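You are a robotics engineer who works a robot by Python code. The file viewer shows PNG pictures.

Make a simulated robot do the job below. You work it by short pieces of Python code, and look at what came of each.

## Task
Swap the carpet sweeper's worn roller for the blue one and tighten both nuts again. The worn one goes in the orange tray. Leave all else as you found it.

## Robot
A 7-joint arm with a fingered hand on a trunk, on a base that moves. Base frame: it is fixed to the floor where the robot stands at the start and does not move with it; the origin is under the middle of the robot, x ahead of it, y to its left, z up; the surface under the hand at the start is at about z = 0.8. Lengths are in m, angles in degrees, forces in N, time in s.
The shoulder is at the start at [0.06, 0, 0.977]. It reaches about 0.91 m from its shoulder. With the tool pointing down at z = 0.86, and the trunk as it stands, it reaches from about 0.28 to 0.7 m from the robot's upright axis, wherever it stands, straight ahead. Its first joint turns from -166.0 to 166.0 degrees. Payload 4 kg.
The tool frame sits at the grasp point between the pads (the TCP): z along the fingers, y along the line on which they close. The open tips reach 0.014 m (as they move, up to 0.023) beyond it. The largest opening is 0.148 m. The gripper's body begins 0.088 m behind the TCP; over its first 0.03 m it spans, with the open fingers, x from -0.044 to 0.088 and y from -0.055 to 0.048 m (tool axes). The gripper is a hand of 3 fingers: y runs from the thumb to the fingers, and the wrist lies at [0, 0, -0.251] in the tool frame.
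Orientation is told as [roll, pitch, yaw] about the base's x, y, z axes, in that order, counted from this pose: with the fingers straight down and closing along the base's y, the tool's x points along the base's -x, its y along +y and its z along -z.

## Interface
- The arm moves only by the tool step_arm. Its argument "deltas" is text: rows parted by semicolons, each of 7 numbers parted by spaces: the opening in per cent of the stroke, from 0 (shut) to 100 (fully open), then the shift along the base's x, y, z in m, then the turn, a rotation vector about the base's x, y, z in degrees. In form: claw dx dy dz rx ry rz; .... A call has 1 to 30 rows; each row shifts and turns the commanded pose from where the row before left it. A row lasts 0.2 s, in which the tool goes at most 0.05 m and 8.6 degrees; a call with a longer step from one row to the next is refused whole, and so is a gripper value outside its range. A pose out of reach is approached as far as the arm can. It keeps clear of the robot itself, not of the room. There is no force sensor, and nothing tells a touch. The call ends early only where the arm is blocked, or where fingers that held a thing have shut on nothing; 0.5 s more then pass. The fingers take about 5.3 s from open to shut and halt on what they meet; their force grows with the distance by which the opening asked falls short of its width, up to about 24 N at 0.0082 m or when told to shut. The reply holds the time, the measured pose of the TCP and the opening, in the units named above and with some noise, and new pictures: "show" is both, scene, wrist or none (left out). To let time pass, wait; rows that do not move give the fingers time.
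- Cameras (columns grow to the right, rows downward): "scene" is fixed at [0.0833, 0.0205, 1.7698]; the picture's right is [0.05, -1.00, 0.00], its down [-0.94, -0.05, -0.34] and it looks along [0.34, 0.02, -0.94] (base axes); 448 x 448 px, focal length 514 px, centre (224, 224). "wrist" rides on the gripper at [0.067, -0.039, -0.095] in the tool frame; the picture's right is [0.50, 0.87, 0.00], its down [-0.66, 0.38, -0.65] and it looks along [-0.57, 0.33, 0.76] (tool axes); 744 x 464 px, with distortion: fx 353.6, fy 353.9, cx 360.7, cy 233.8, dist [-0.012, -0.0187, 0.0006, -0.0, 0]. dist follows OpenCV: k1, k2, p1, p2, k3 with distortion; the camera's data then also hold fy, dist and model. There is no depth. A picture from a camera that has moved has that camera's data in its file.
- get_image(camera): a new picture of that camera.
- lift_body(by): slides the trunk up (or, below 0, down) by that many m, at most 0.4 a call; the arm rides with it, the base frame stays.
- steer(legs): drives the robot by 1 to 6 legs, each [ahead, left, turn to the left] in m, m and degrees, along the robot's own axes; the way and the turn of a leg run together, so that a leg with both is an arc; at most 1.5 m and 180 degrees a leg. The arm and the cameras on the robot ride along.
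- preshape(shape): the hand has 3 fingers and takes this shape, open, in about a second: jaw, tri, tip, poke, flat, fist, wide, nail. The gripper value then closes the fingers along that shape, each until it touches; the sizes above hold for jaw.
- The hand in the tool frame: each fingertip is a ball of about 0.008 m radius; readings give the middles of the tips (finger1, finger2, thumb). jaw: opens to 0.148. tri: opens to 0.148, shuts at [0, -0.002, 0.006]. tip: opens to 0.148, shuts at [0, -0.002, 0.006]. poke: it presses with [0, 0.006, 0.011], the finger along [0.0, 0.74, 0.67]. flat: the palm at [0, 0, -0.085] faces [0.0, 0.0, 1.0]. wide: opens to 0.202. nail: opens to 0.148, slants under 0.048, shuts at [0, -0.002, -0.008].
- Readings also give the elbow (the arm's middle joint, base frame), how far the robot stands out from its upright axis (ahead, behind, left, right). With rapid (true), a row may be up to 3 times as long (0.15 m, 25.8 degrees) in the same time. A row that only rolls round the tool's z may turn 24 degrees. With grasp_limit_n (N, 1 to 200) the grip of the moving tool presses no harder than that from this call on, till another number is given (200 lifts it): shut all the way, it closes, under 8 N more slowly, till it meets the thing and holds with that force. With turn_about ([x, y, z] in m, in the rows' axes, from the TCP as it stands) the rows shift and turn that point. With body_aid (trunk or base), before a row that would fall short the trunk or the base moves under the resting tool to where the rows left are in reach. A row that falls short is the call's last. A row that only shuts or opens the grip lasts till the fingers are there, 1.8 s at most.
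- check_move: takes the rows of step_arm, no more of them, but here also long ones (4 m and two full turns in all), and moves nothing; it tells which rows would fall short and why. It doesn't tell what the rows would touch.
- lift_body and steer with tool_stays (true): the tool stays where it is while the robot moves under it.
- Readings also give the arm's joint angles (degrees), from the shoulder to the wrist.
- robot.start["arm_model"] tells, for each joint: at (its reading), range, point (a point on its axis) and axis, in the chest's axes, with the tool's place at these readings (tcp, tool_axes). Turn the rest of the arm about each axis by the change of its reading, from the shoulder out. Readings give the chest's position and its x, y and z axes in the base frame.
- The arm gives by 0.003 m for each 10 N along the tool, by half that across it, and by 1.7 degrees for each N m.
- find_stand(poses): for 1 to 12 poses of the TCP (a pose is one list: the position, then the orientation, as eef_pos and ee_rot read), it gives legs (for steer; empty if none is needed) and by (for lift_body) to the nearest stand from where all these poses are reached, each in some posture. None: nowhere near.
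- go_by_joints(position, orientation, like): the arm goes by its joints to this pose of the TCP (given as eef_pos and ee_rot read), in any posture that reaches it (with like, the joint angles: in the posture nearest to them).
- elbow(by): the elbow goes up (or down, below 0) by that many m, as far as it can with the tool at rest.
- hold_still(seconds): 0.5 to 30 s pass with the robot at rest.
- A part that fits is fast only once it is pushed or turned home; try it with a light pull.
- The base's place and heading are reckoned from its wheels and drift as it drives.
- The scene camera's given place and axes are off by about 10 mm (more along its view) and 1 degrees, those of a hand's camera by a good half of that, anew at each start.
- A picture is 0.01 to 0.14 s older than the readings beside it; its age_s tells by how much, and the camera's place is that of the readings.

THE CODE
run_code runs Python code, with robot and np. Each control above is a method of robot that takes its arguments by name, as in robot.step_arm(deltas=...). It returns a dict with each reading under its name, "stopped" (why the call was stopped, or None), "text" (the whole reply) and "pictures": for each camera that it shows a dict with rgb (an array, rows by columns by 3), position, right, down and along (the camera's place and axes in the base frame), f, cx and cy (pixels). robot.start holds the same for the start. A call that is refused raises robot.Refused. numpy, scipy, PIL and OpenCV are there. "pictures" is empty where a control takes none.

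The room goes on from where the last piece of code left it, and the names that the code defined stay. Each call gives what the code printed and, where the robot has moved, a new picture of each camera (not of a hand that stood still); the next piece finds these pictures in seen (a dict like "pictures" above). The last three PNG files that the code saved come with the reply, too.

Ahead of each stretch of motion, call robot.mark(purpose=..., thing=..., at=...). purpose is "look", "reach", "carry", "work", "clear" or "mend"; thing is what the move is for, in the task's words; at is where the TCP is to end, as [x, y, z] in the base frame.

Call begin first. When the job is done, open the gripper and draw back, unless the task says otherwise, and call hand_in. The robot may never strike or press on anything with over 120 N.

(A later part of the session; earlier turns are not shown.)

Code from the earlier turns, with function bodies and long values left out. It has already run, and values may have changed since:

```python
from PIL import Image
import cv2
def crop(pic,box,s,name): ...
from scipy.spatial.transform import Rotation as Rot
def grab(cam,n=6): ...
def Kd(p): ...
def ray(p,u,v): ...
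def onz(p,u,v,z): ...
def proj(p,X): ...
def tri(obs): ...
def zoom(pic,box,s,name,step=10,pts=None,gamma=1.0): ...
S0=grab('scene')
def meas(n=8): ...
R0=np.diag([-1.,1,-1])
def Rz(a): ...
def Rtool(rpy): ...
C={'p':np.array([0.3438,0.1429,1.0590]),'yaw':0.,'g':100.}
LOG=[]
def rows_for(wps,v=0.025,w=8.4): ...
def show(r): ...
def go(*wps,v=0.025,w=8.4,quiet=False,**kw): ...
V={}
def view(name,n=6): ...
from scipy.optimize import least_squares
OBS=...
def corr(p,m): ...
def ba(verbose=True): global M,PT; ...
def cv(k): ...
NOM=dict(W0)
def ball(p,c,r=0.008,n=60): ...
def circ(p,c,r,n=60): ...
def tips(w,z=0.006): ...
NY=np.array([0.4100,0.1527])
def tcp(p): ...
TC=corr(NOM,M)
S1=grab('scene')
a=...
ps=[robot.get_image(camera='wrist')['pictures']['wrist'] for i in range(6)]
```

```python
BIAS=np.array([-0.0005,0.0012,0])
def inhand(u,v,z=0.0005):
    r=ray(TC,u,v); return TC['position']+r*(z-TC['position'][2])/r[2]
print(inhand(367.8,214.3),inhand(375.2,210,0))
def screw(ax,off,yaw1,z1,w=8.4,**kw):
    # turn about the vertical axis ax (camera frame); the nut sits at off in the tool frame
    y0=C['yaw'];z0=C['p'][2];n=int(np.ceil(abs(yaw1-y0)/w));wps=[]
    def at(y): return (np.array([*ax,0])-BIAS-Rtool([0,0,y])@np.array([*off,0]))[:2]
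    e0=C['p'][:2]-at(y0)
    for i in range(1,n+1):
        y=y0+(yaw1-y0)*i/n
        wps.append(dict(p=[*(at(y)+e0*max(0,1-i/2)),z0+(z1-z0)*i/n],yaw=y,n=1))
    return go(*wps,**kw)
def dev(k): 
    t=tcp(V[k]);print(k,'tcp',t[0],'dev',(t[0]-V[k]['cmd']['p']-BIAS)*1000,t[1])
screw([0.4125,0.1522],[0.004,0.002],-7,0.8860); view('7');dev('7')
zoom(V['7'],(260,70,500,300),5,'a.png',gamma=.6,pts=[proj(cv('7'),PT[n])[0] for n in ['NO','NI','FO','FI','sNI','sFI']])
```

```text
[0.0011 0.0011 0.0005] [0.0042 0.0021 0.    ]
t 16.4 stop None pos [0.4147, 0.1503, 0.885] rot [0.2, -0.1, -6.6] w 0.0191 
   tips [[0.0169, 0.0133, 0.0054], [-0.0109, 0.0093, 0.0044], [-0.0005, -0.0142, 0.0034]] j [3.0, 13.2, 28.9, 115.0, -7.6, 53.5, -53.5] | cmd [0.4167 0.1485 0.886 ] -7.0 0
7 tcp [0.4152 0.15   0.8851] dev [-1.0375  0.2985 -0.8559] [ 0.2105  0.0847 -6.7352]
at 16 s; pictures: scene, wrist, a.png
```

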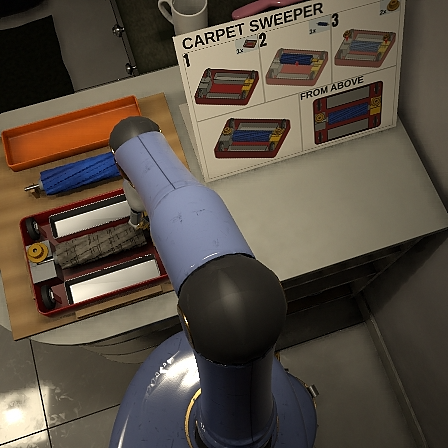

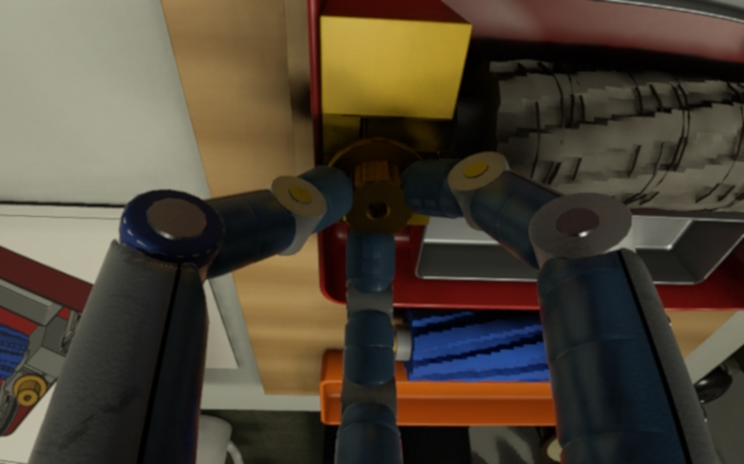

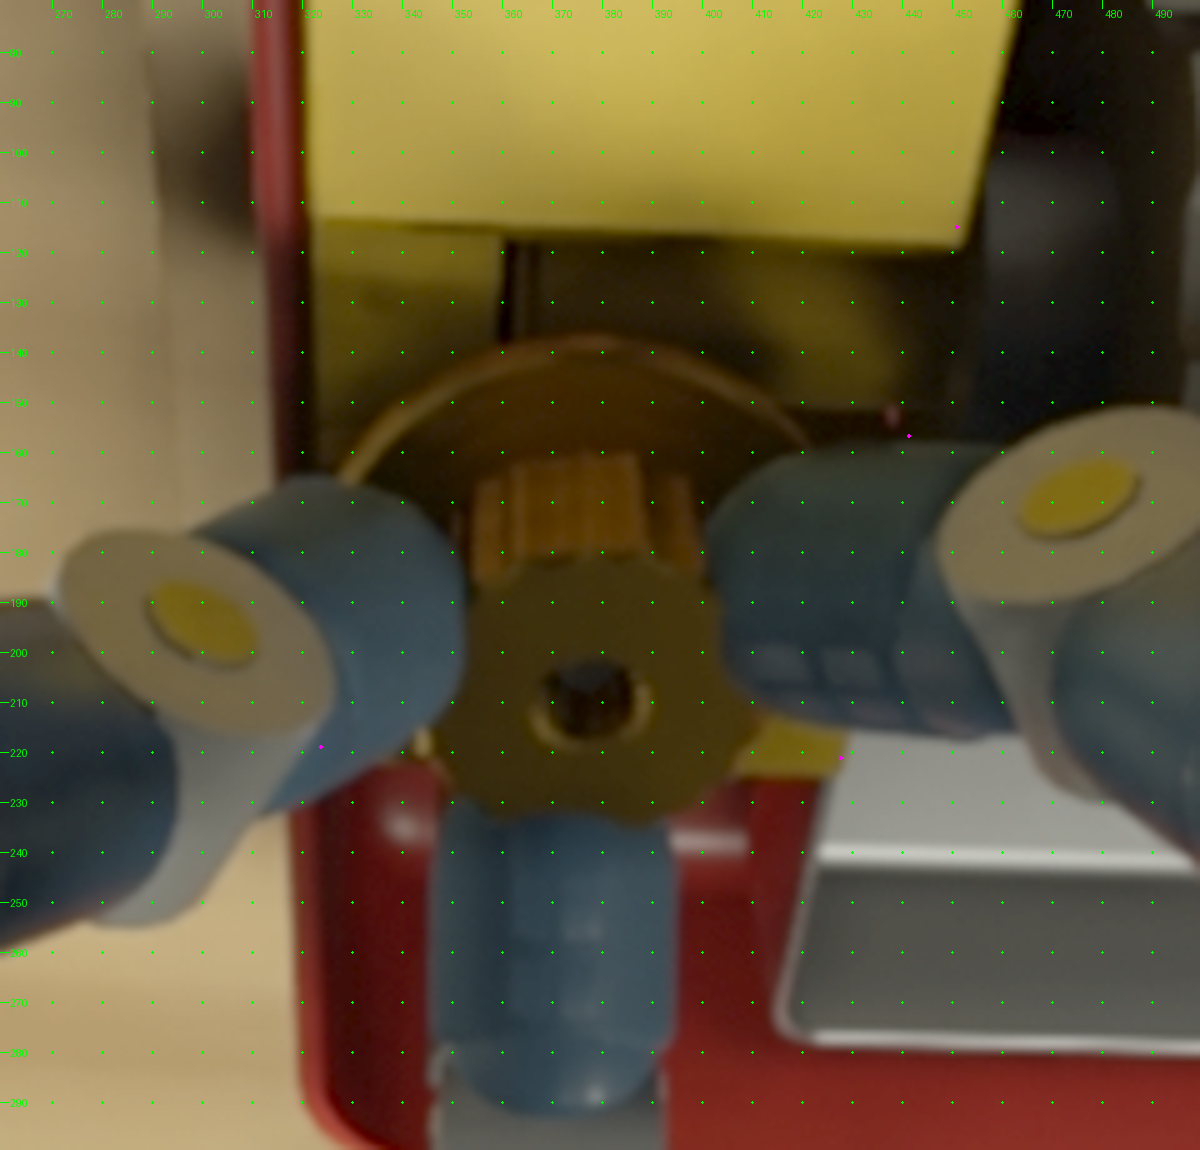

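```python
def tiles(items,name,r=45,s=6,gamma=.6):
    ims=[]
    for k,u,v in items:
        a=cv2.getRectSubPix(V[k]['rgb'].astype(np.float32),(2*r+1,2*r+1),(u,v))
        a=cv2.resize(a,None,fx=s,fy=s,interpolation=cv2.INTER_CUBIC)
        a=255*np.clip(a/np.percentile(a,99.5),0,1)**gamma; ims.append(a.astype(np.uint8))
    Image.fromarray(np.hstack(ims)).save(name)
view('7',16)
tiles([('5',367.8,214.3),('6',375.2,210),('7',377.5,210)],'a.png',r=55,s=5,gamma=.8)
tiles([('5',367.8,214.3),('6',375.2,210),('7',377.5,210)],'b.png',r=16,s=16,gamma=.8)
```

```text
at 16 s; pictures: a.png, b.png
```

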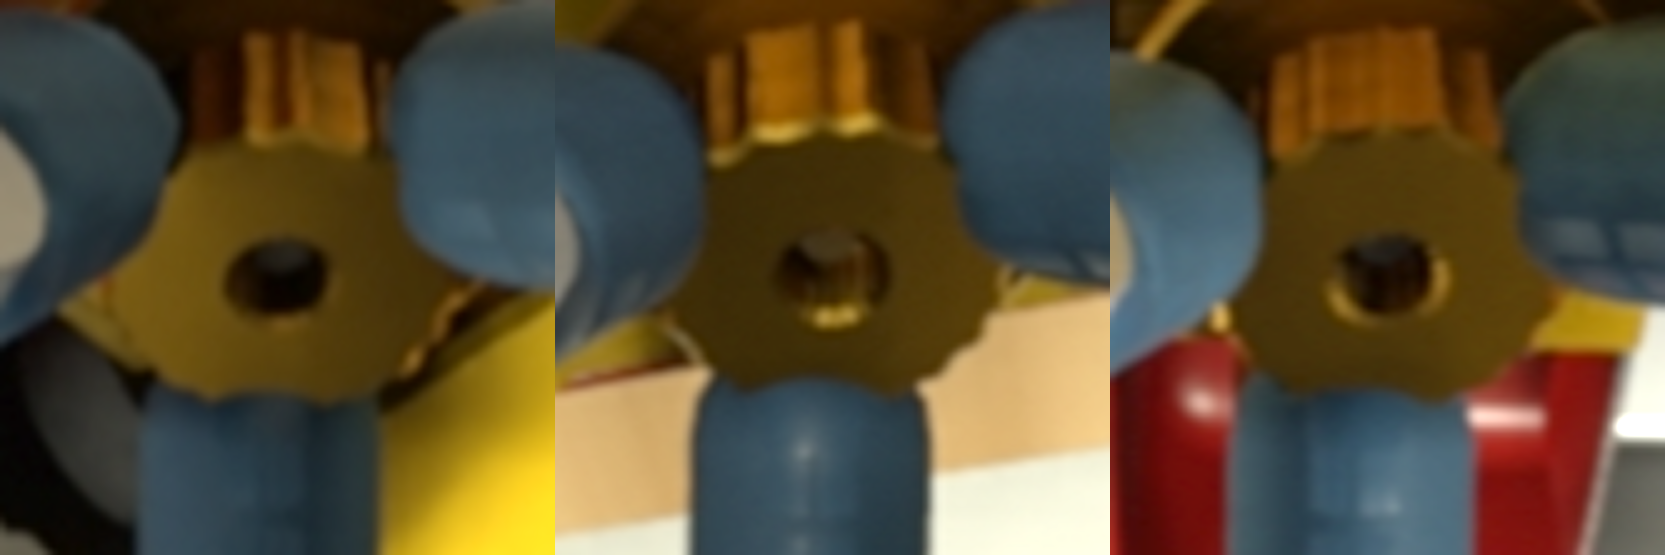

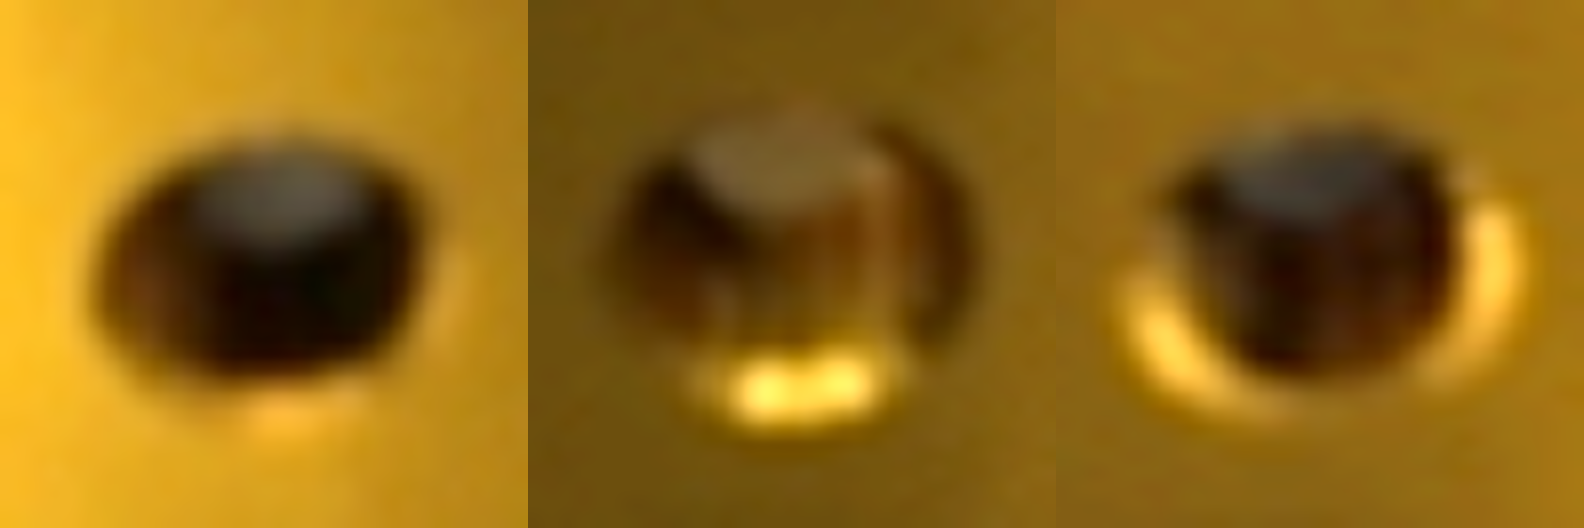

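```python
o=inhand(377.5,210,0);print(o, onz(cv('7'),377.5,210,0.8845))
screw([0.4115,0.1530],o[:2],106,0.8860); view('8',12);dev('8')
zoom(V['8'],(260,70,500,300),5,'a.png',gamma=.6,pts=[proj(cv('8'),PT[n])[0] for n in ['NO','NI','FO','FI','sNI','sFI']])
tiles([('6',375.2,210),('7',377.5,210),('8',377.5,210)],'b.png',r=16,s=16,gamma=.8)
```

```text
[0.0046 0.0027 0.    ] [0.4114 0.1535 0.8845]
t 19.9 stop None pos [0.4136, 0.157, 0.8838] rot [0.0, 0.1, 106.0] w 0.0192 
   tips [[0.0169, 0.0099, 0.0061], [-0.0109, 0.0093, 0.0044], [0.0, -0.0139, 0.0049]] j [20.5, 17.5, 51.7, 114.8, -16.8, 55.3, -156.4] | cmd [0.4134 0.157  0.886 ] 106.0 0
8 tcp [0.4138 0.1565 0.8844] dev [ 0.948  -1.7153 -1.5634] [ -0.0466   0.1985 106.0521]
at 20 s; pictures: scene, wrist, a.png, b.png
```

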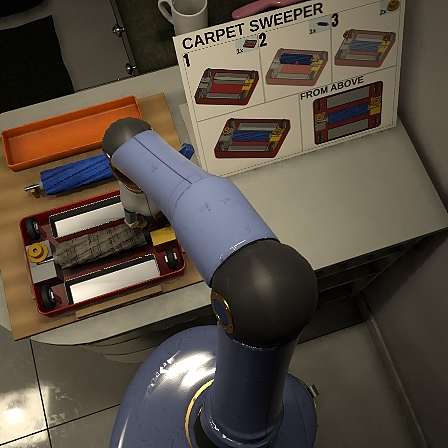

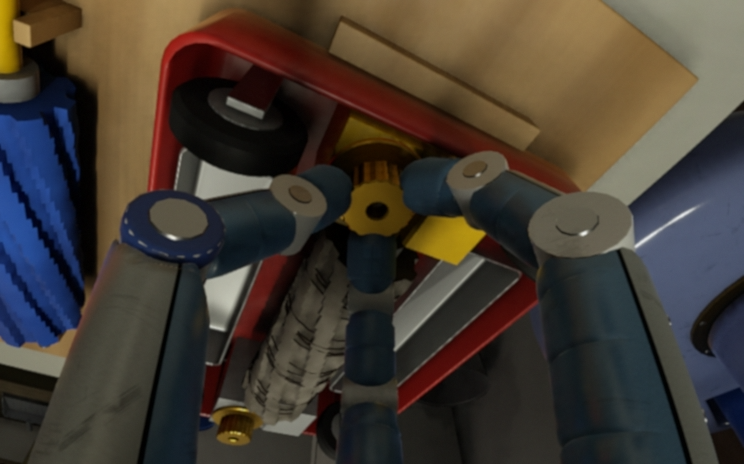

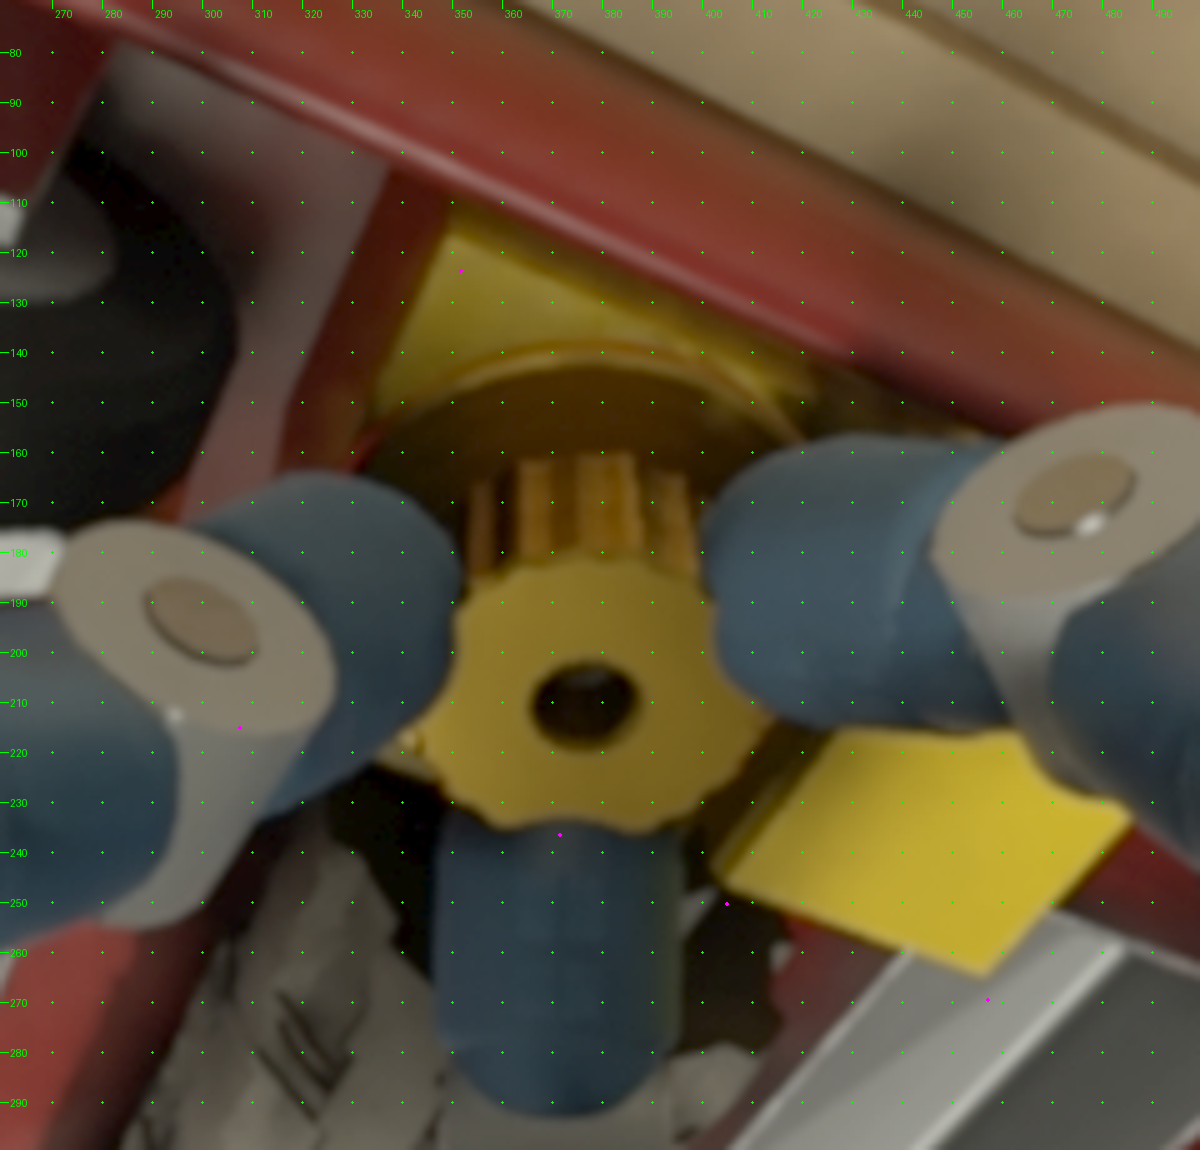

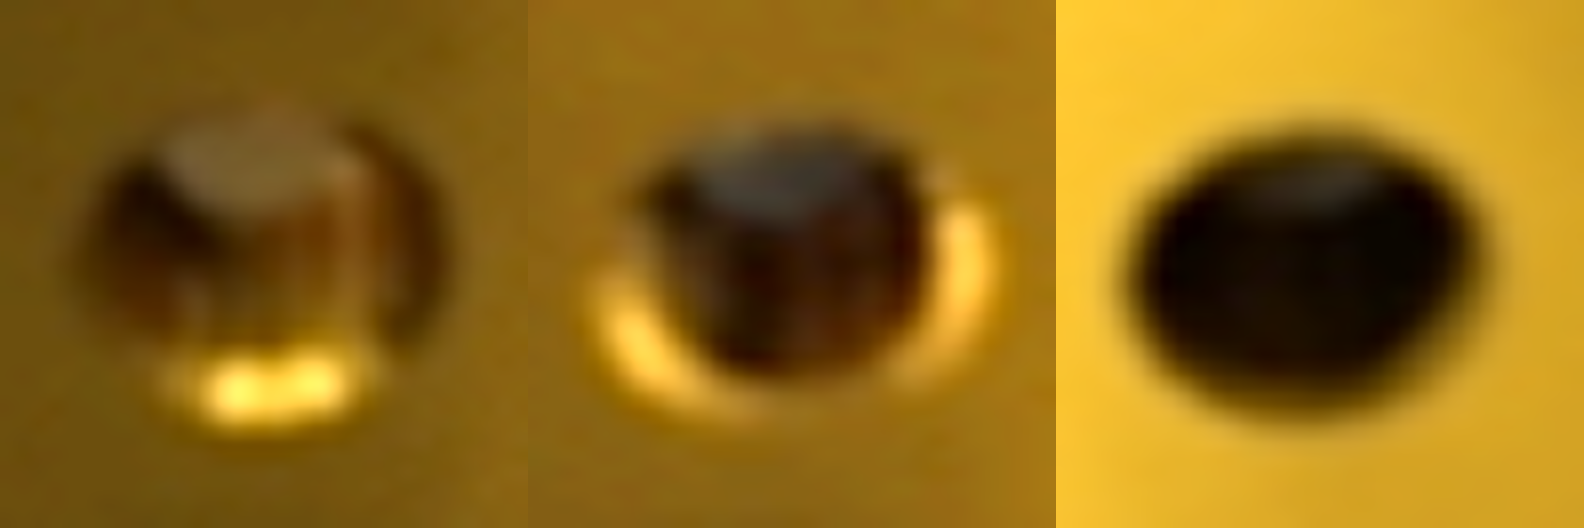

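```python
n=onz(cv('8'),376.5,210.8,0.8845);print(n, onz(cv('8'),456,265.3,PT['NI'][2])-PT['NI'],onz(cv('8'),349.5,115.3,PT['FO'][2])-PT['FO'])
robot.mark(purpose='work',thing='unscrew the nut on the yellow block',at=[*n[:2],0.885])
go(dict(g=23),dict(p=[*(n-BIAS)[:2],0.8855]),dict(yaw=-228,w=23.9)); view('9');dev('9')
zoom(V['9'],(260,70,500,300),5,'a.png',gamma=.6,pts=[proj(cv('9'),PT[n])[0] for n in ['NO','NI','FO','FI','sNI','sFI']])
```

```text
[0.4125 0.1517 0.8845] [ 0.0026 -0.0012  0.    ] [ 0.0025 -0.0015  0.    ]
t 24.5 stop None pos [0.412, 0.1521, 0.8847] rot [0.0, -0.1, 132.0] w 0.0338 
   tips [[0.0226, 0.0122, 0.0064], [-0.0223, 0.0122, 0.0066], [-0.0002, -0.0246, 0.0061]] j [-22.5, 11.4, 0.7, 115.3, -0.1, 53.3, 161.2] | cmd [0.413  0.1505 0.8855] -228.0 23
9 tcp [0.4122 0.1497 0.883 ] dev [-0.2528 -2.0656 -2.5199] [ -0.0071  -0.0724 131.953 ]
at 24 s; pictures: scene, wrist, a.png
```

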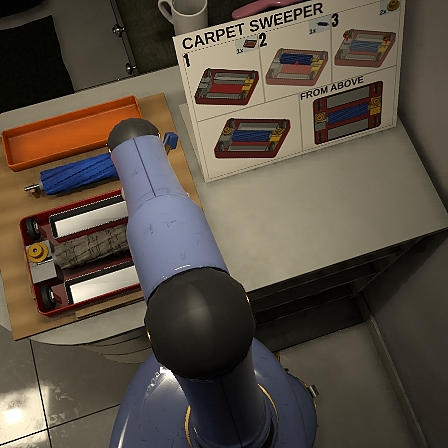

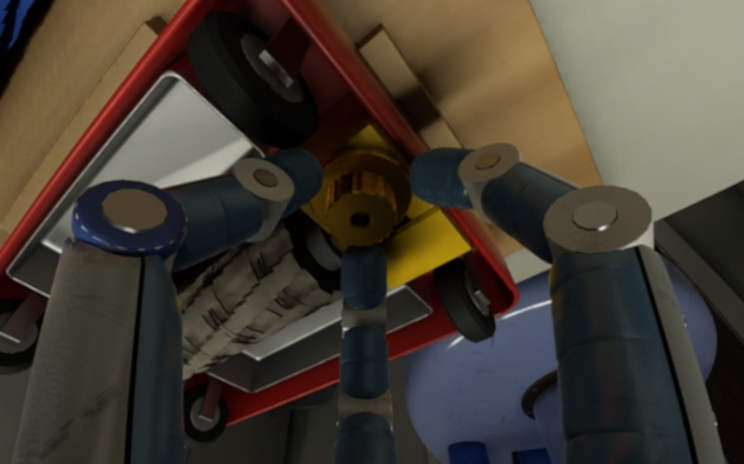

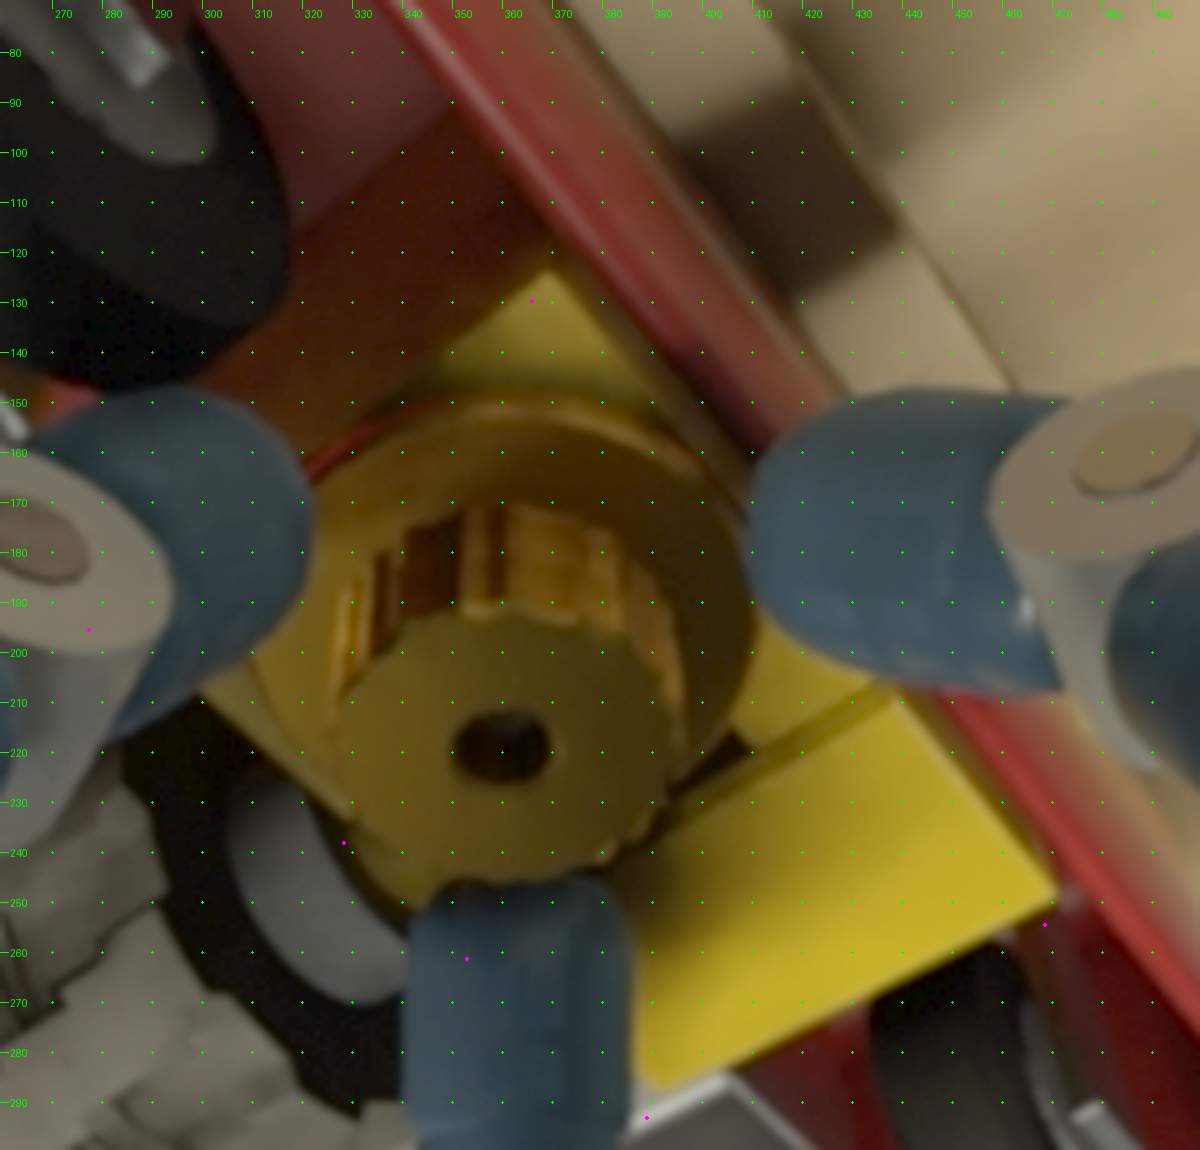

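```python
print(tcp(seen['wrist']));view('9b');dev('9b')
print(onz(cv('9'),360.3,219,0.8845),onz(cv('9'),369.3,122.5,PT['FO'][2])-PT['FO'],onz(cv('9'),472,248.5,PT['NO'][2])-PT['NO'])
tiles([('9',363.5,216),('9b',363.5,216)],'a.png',r=55,s=6,gamma=.8)
AM=robot.start['arm_model']
def fk(j,chest=[0,0,0.9762]):
    p=np.array(AM['tcp']);R=np.array(AM['tool_axes']).T
    for i in range(6,-1,-1):
        a=np.array(AM['axis'][i]);a/=np.linalg.norm(a);Q=Rot.from_rotvec(a*np.radians(j[i]-AM['at'][i])).as_matrix();c=np.array(AM['point'][i])
        p=c+Q@(p-c);R=Q@R
    return p+chest
for c,r in LOG: print(c['p'],(np.array(r['eef_pos'])-c['p'])*1000,(fk(r['joint angles'])-c['p'])*1000)
```

```text
(array([0.4122, 0.1497, 0.883 ]), array([ -0.0071,  -0.0724, 131.953 ]))
9b tcp [0.4122 0.1497 0.883 ] dev [-0.2528 -2.0656 -2.5199] [ -0.0071  -0.0724 131.953 ]
[0.4125 0.1507 0.8845] [ 0.002  -0.0018  0.    ] [ 0.0031 -0.0018  0.    ]
[0.372 0.147 1.015] [-0.8 -0.8  0.3] [ 0.1703 -0.3348 -0.2099]
[0.4   0.152 0.97 ] [-0.8  1.2 -0.3] [-0.726   0.3429 -0.1704]
[0.42  0.155 0.925] [-0.5  0.6 -0.8] [-0.4738  0.7722 -0.2557]
[0.41   0.1527 0.8835] [-0.5 -0.2  0.4] [-0.2207  0.5056  0.2394]
[0.41   0.1527 0.8835] [-0.2  0.   0.3] [0.1784 0.6849 0.2392]
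[0.41   0.1527 0.8842] [-1.1 -3.5 -0.5] [-0.4017 -3.3003 -0.3765]
[0.4167 0.1485 0.886 ] [-2.0264  1.7726 -1.    ] [-1.0903  0.9094 -2.398 ]
[0.4134 0.157  0.886 ] [ 0.2236  0.0252 -2.2   ] [-0.9983  0.3933 -1.3882]
[0.413  0.1505 0.8855] [-0.9681  1.574  -0.8   ] [-0.4515  0.2513 -1.0344]
at 24 s; pictures: a.png
```

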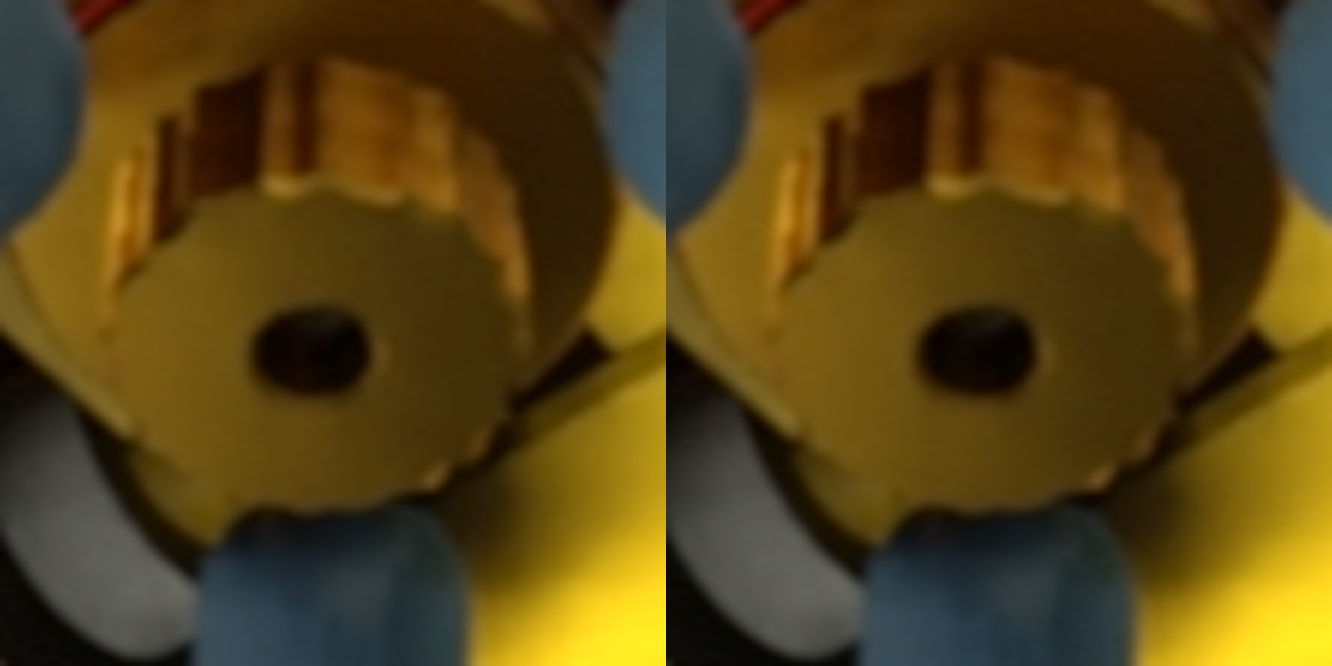

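```python
def rel(k,obs,ref='holeY'):
    c=cv(k);P=np.array([PT[n]-PT[ref] for n in obs]);uv=np.array(list(obs.values()))
    s=least_squares(lambda x:(proj(c,P@Rz(x[3]).T+x[:3])-uv).ravel(),[*PT[ref],0],x_scale=[.001,.001,.001,1])
    t=tcp(V[k])[0]
    print(k,ref,s.x,'minus tcp',(s.x[:3]-t)*1000,'res',s.fun.round(1)); return s.x
rel('4',{n:OBS[n]['4'] for n in ['NO','NI','FO']})
rel('8',{'NI':(456,265.3),'FO':(349.5,115.3),'sNI':(404,246.5)})
rel('9',{'FO':(369.3,122.5),'NO':(472,248.5),'NI':(392.3,289.5)})
```

```text
4 holeY [0.4098 0.153  0.8829 0.0142] minus tcp [ 0.0402 -1.4942 -1.1377] res [ 0.3 -0.1 -0.3 -0.1 -0.   0.1]
8 holeY [ 0.4126  0.1514  0.8833 -0.1674] minus tcp [-1.2088 -5.0714 -1.1807] res [ 0.4  0.4  0.   0.1 -0.4 -0.5]
9 holeY [0.4116 0.1511 0.882  0.3577] minus tcp [-0.6132  1.4057 -0.9304] res [-0.2  0.   0.3  0.6 -0.1 -0.7]
at 24 s; pictures: none, as the robot has not moved
```

```python
go(dict(p=C['p']+[-0.0004,0.0012,0.0008],g=0,n=1),dict(g=0),grasp_limit_n=12); view('10');dev('10')
go(dict(p=C['p']+[0,0,0.0010],yaw=-110)); view('11');dev('11')
zoom(V['10'],(260,70,500,300),4,'a.png',gamma=.6)
zoom(V['11'],(260,70,500,300),4,'b.png',gamma=.6)
```

```text
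t 25.3 stop None pos [0.4114, 0.1515, 0.8856] rot [0.0, -0.1, 132.1] w 0.0167 
   tips [[0.0157, 0.0085, 0.0082], [-0.0167, 0.0103, 0.0064], [0.0005, -0.0182, 0.0073]] j [-22.5, 11.4, 0.8, 115.1, -0.1, 53.6, 161.2] | cmd [0.4126 0.1517 0.8863] -228.0 0
10 tcp [0.413  0.1526 0.8868] dev [ 0.9074 -0.3092  0.5024] [  0.1019  -0.0284 132.0836]
t 28.7 stop None pos [0.4114, 0.1538, 0.8852] rot [0.0, 0.3, -109.7] w 0.0203 
   tips [[0.0157, 0.009, 0.0081], [-0.0147, 0.009, 0.0059], [-0.0005, -0.0159, 0.0047]] j [-10.6, 11.4, 14.2, 115.5, -3.3, 53.3, 46.1] | cmd [0.4126 0.1517 0.8873] -110.0 0
11 tcp [0.4115 0.1541 0.8867] dev [-0.5458  1.2115 -0.5729] [  -0.1751    0.1324 -109.7664]
at 29 s; pictures: scene, wrist, a.png, b.png
```

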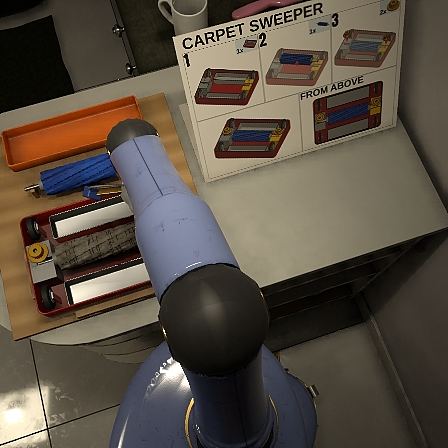

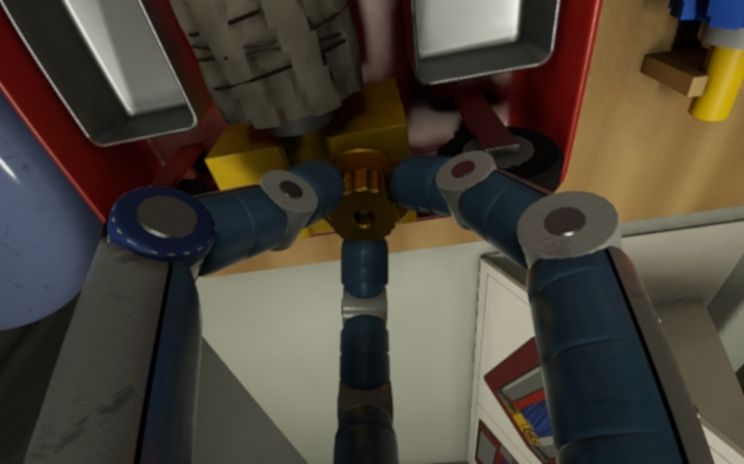

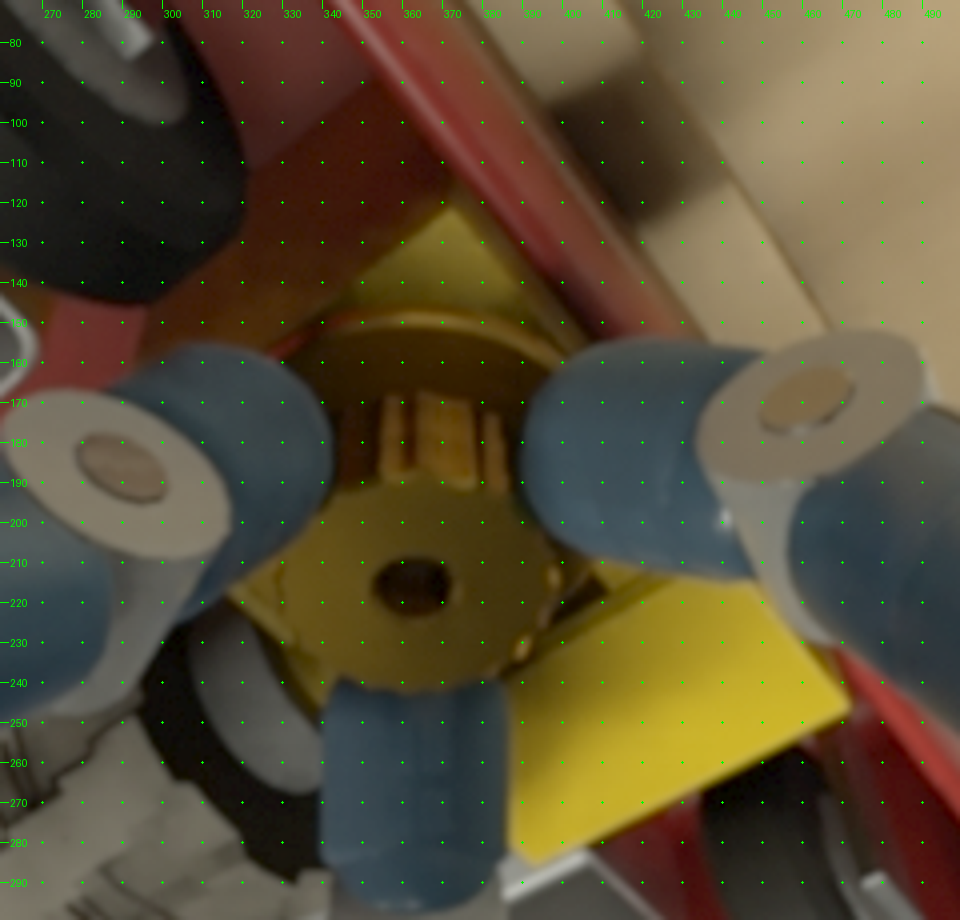

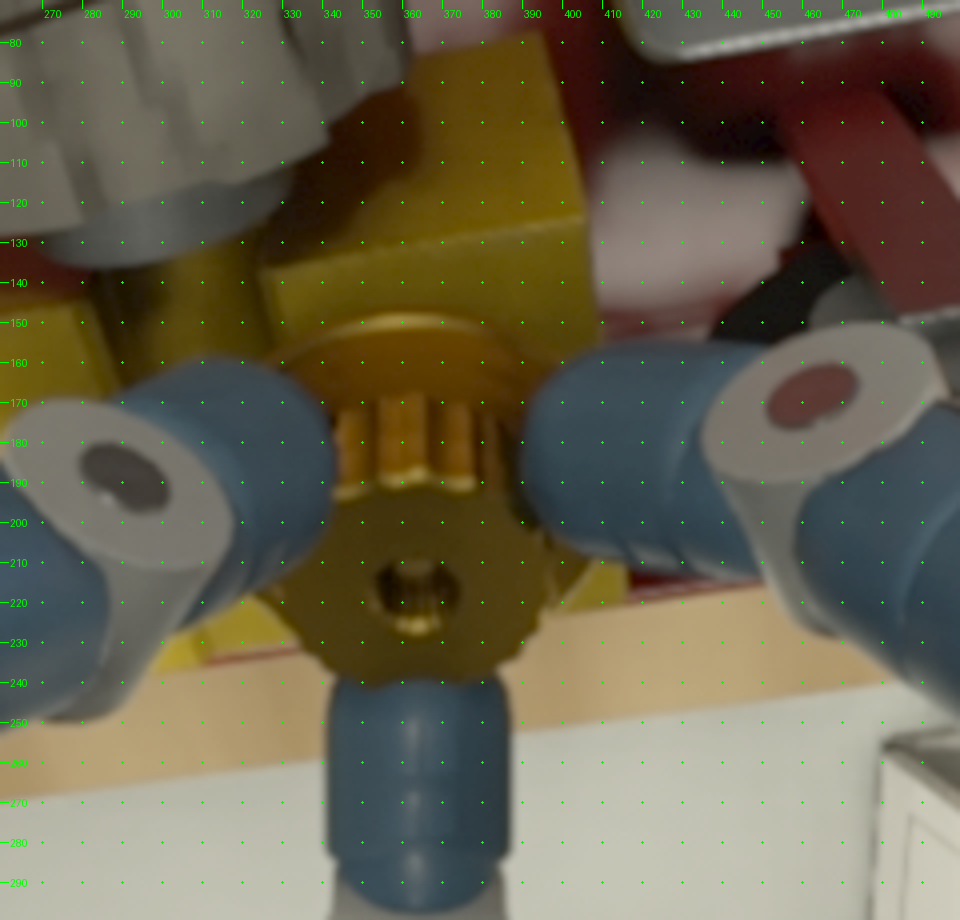

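```python
go(dict(p=C['p']+[0,0,0.0025],yaw=112)); view('12');dev('12')
zoom(V['12'],(260,70,500,300),5,'a.png',gamma=.6)
```

```text
t 34.4 stop None pos [0.4123, 0.1513, 0.8874] rot [0.1, 0.0, 112.1] w 0.0185 
   tips [[0.0134, 0.0074, 0.0065], [-0.0147, 0.009, 0.0059], [-0.0002, -0.0167, 0.0057]] j [20.3, 16.3, 50.0, 115.1, -15.2, 55.3, -164.7] | cmd [0.4126 0.1517 0.8898] 112.0 0
12 tcp [0.4118 0.1508 0.8858] dev [-0.2257 -2.1285 -4.0466] [  0.0703  -0.0049 112.0427]
at 34 s; pictures: scene, wrist, a.png
```

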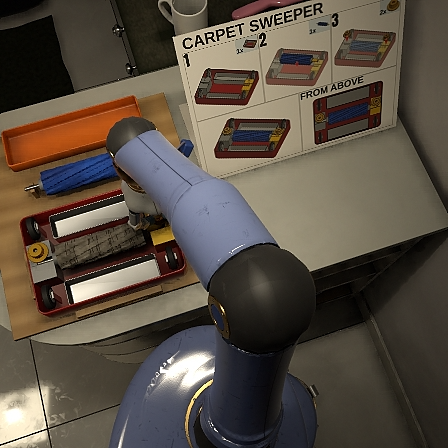

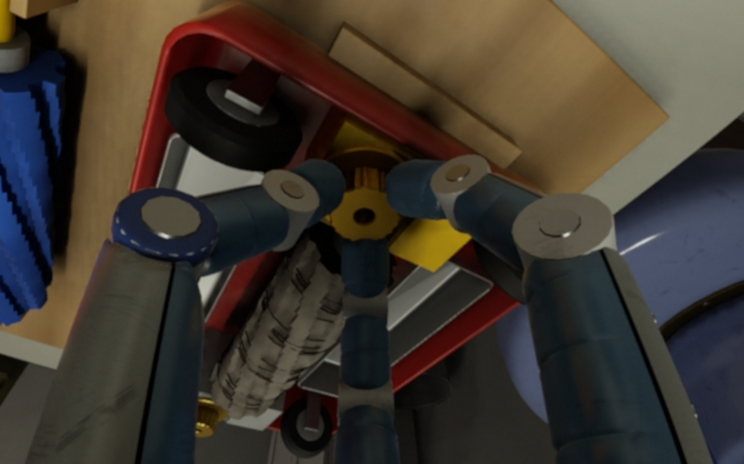

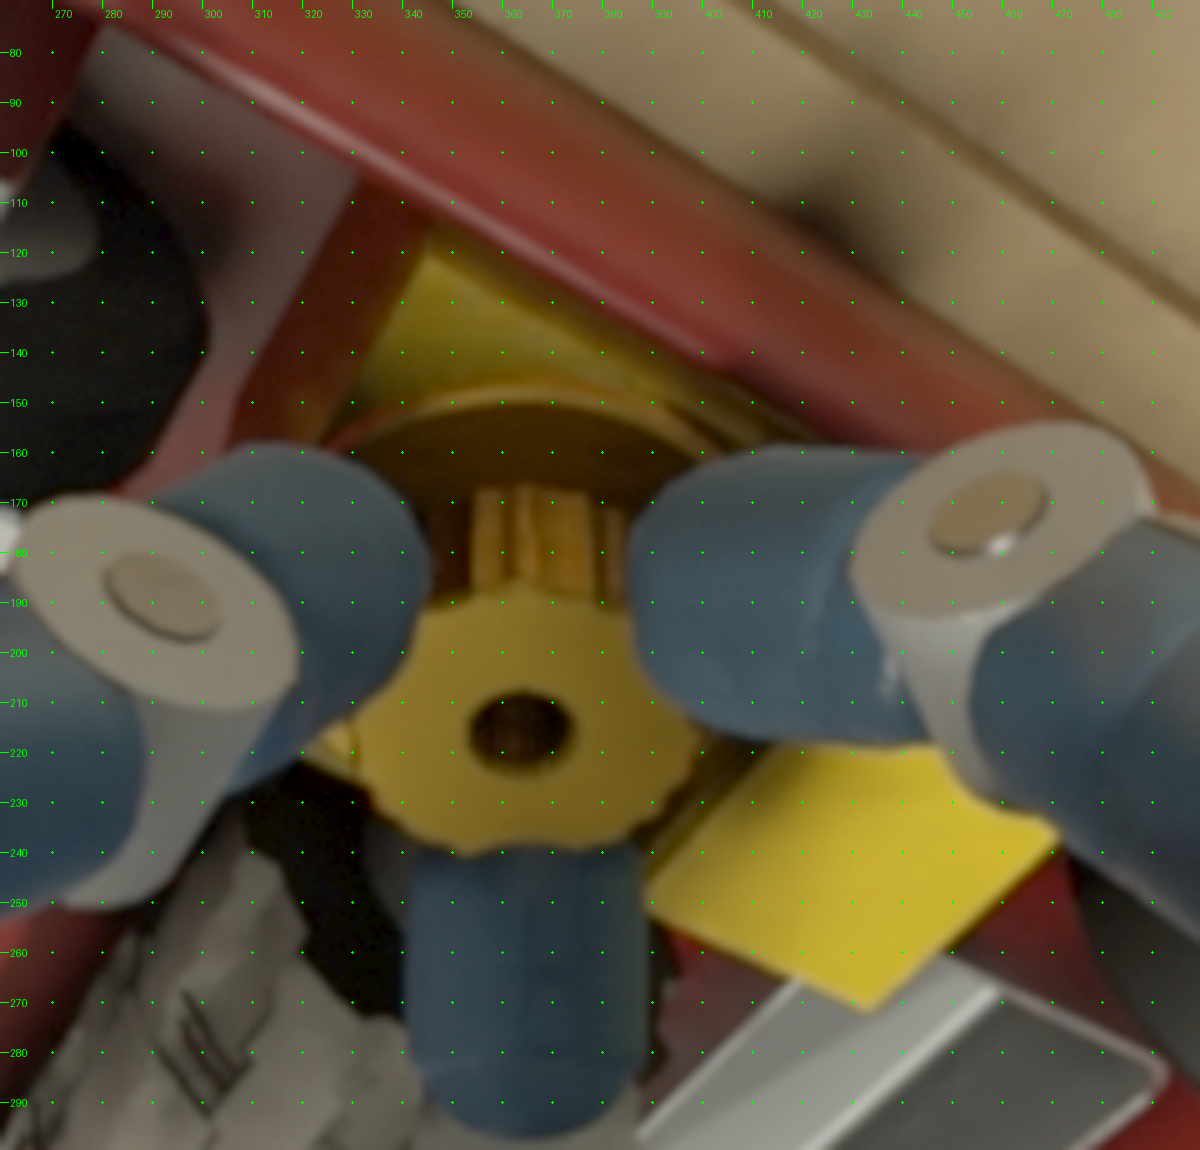

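```python
def nuth(k,x,uv):
    # height of the nut's top over its tight level, from the hole's pixel on the stud's axis
    c=cv(k);r=ray(c,*uv);d=x[:2]-c['position'][:2];t=d@r[:2]/(r[:2]@r[:2]);X=c['position']+t*r
    print('  nut up by %.1f mm, miss %.1f'%((X[2]-x[2])*1000,np.linalg.norm(X[:2]-x[:2])*1000))
x=rel('4',{n:OBS[n]['4'] for n in ['NO','NI','FO']});nuth('4',x,(367.2,213.2))
x=rel('8',{'NI':(456,265.3),'FO':(349.5,115.3),'sNI':(404,246.5)});nuth('8',x,(376.6,210.8))
x=rel('9',{'FO':(369.3,122.5),'NO':(472,248.5),'NI':(392.3,289.5)});nuth('9',x,(360.3,219))
x=rel('12',{'FO':(345,119.5),'NI':(433,272.5),'sNI':(388,251)});nuth('12',x,(364,216.2))
print(fk(LOG[-1][1]['joint angles']))
```

```text
4 holeY [0.4098 0.153  0.8829 0.0142] minus tcp [ 0.0402 -1.4942 -1.1377] res [ 0.3 -0.1 -0.3 -0.1 -0.   0.1]
  nut up by 0.2 mm, miss 0.1
8 holeY [ 0.4126  0.1514  0.8833 -0.1674] minus tcp [-1.2088 -5.0714 -1.1807] res [ 0.4  0.4  0.   0.1 -0.4 -0.5]
  nut up by 1.7 mm, miss 0.1
9 holeY [0.4116 0.1511 0.882  0.3577] minus tcp [-0.6132  1.4057 -0.9304] res [-0.2  0.   0.3  0.6 -0.1 -0.7]
  nut up by 1.2 mm, miss 0.0
12 holeY [0.4114 0.1506 0.8831 0.0574] minus tcp [-0.4413 -0.1727 -2.6529] res [ 0.4  0.4  1.7  0.3 -2.1 -0.8]
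  nut up by 2.3 mm, miss 0.2
[0.4121 0.151  0.8866]
at 34 s; pictures: none, as the robot has not moved
```

```python
def pose(k):
    r=LOG[-1][1];a=np.array([r['eef_pos'],fk(r['joint angles']),tcp(V[k])[0]]);m=a.mean(0)
    print(k,'fused',m,'dev',(m-C['p'])*1000,'spread',np.ptp(a,axis=0)*1000);V[k]['fused']=m;return m
xy=C['p'][:2].copy()
go(dict(g=23,p=[*xy,0.8872],n=1),dict(g=23),dict(yaw=-232,w=23.9),dict(g=0),quiet=True); view('13',2);pose('13')
go(dict(p=[*xy,0.8910],yaw=112,w=16),rapid=True); view('14');pose('14')
zoom(V['13'],(260,70,500,300),3,'a.png',gamma=.6)
zoom(V['14'],(260,70,500,300),5,'b.png',gamma=.6)
```

```text
13 fused [0.4123 0.1521 0.8856] dev [-0.2989  0.4161 -1.6367] spread [0.8297 1.3607 0.85  ]
t 44.5 stop None pos [0.4123, 0.151, 0.8887] rot [0.2, 0.2, 112.2] w 0.0172 
   tips [[0.0141, 0.0075, 0.0059], [-0.0147, 0.009, 0.0059], [-0.0002, -0.0167, 0.0057]] j [18.8, 15.7, 48.3, 114.8, -14.4, 55.6, -165.5] | cmd [0.4126 0.1517 0.891 ] 112.0 0
14 fused [0.4126 0.1515 0.8887] dev [ 0.0251 -0.269  -2.3213] spread [0.8355 0.978  0.4793]
at 45 s; pictures: scene, wrist, a.png, b.png
```

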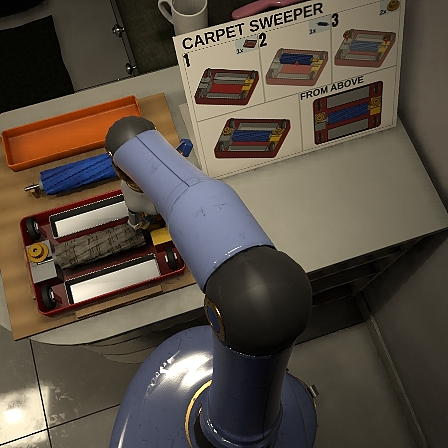

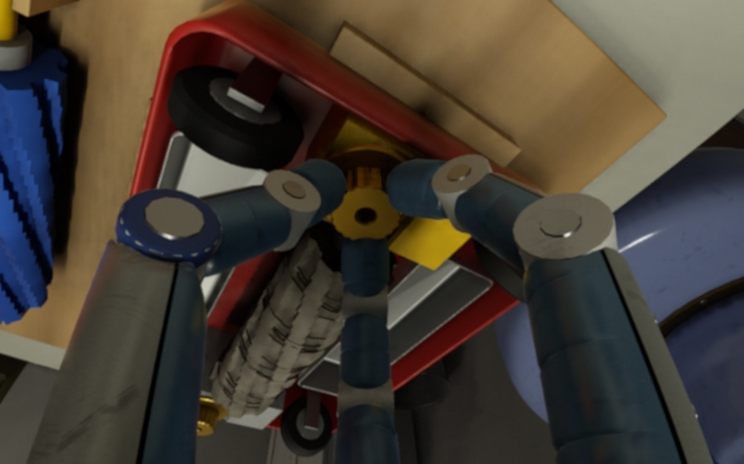

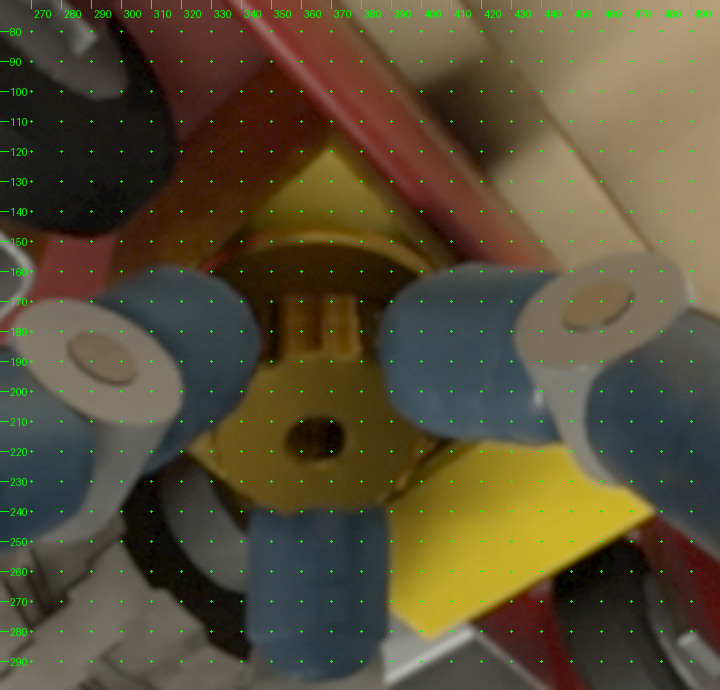

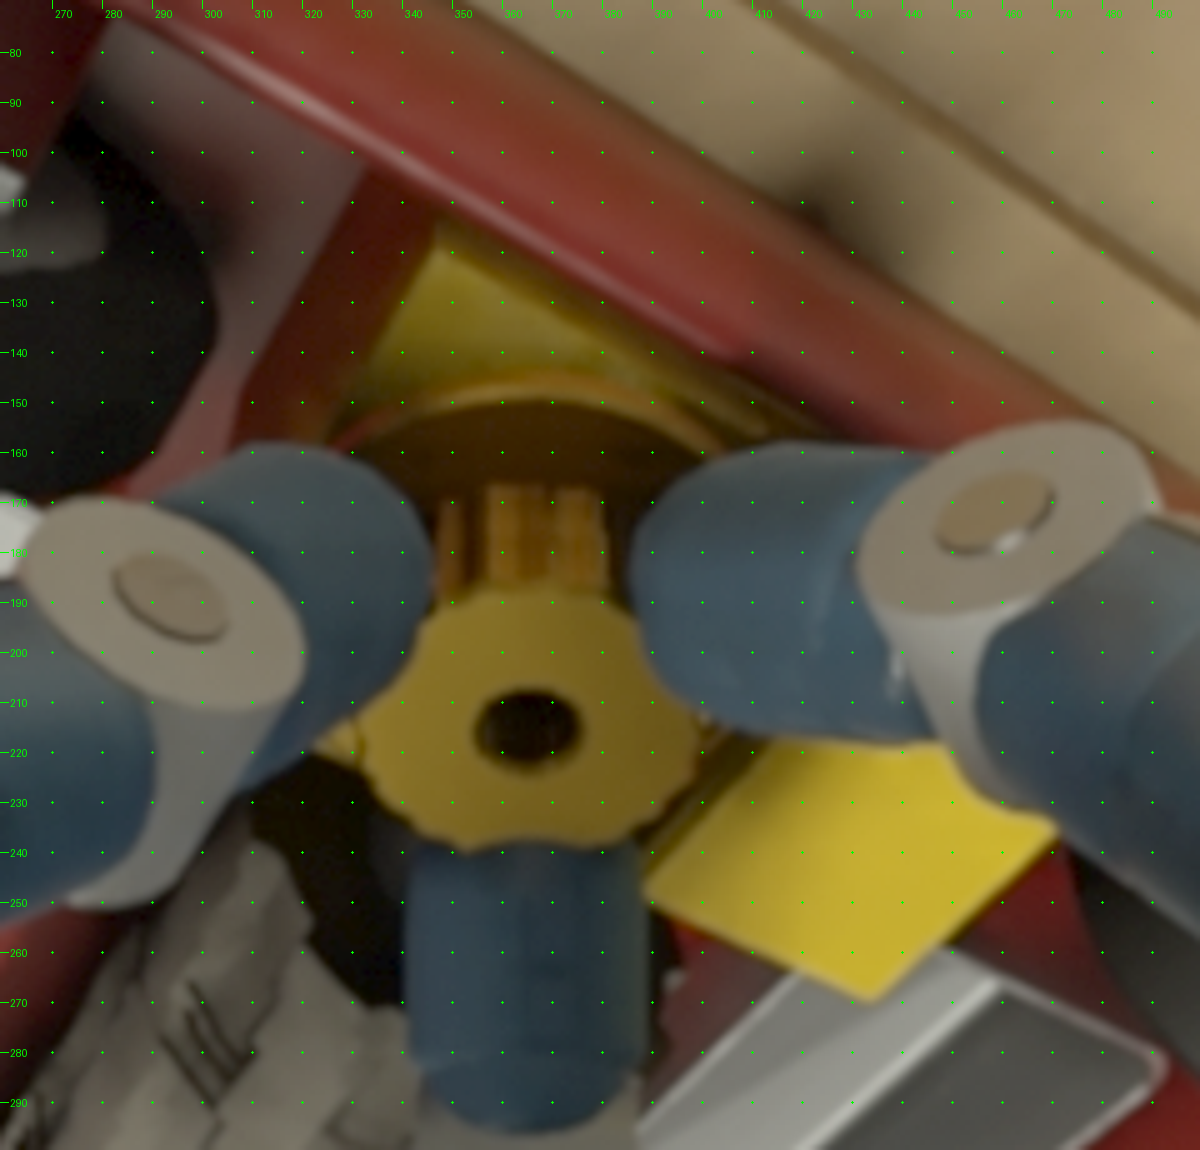

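```python
go(dict(p=C['p']+[0,0,0.003],n=2)); view('15');pose('15')
def shift(a,b,box,m=12):
    A=cv2.cvtColor(V[a]['rgb'],cv2.COLOR_RGB2GRAY).astype(np.float32);B=cv2.cvtColor(V[b]['rgb'],cv2.COLOR_RGB2GRAY).astype(np.float32)
    x0,y0,x1,y1=box
    R=cv2.matchTemplate(B[y0-m:y1+m,x0-m:x1+m],A[y0:y1,x0:x1],cv2.TM_CCOEFF_NORMED)
    j,i=np.unravel_index(R.argmax(),R.shape)
    f=lambda a,b,c:0.5*(a-c)/(a-2*b+c)
    try: return np.array([i-m+f(*R[j,i-1:i+2]),j-m+f(*R[j-1:j+2,i]),R.max()]).round(2)
    except Exception: return np.array([i-m,j-m,R.max()])
for a,b in [('12','14'),('14','15')]:
    print('block',shift(a,b,(415,250,450,280)),'cleat',shift(a,b,(325,15,365,50)),'nut',shift(a,b,(350,203,380,228)))
zoom(V['15'],(260,70,500,300),4,'b.png',gamma=.6)
```

```text
t 45.4 stop None pos [0.4122, 0.1523, 0.8913] rot [0.2, 0.1, 111.9] w 0.0172 
   tips [[0.0141, 0.0075, 0.0059], [-0.0147, 0.009, 0.0059], [-0.0002, -0.0167, 0.0057]] j [18.9, 15.3, 48.4, 114.6, -13.9, 56.0, -165.5] | cmd [0.4126 0.1517 0.894 ] 112.0 0
15 fused [0.4121 0.1526 0.8917] dev [-0.4356  0.8334 -2.2764] spread [0.6391 1.139  0.6856]
block [ 0.55 -2.04  0.99] cleat [ 0.9  -0.89  1.  ] nut [ 1.54 -0.51  0.98]
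block [ 0.43 -0.75  0.99] cleat [ 0.29 -3.55  0.99] nut [-0.32  0.24  0.99]
at 45 s; pictures: scene, wrist, b.png
```

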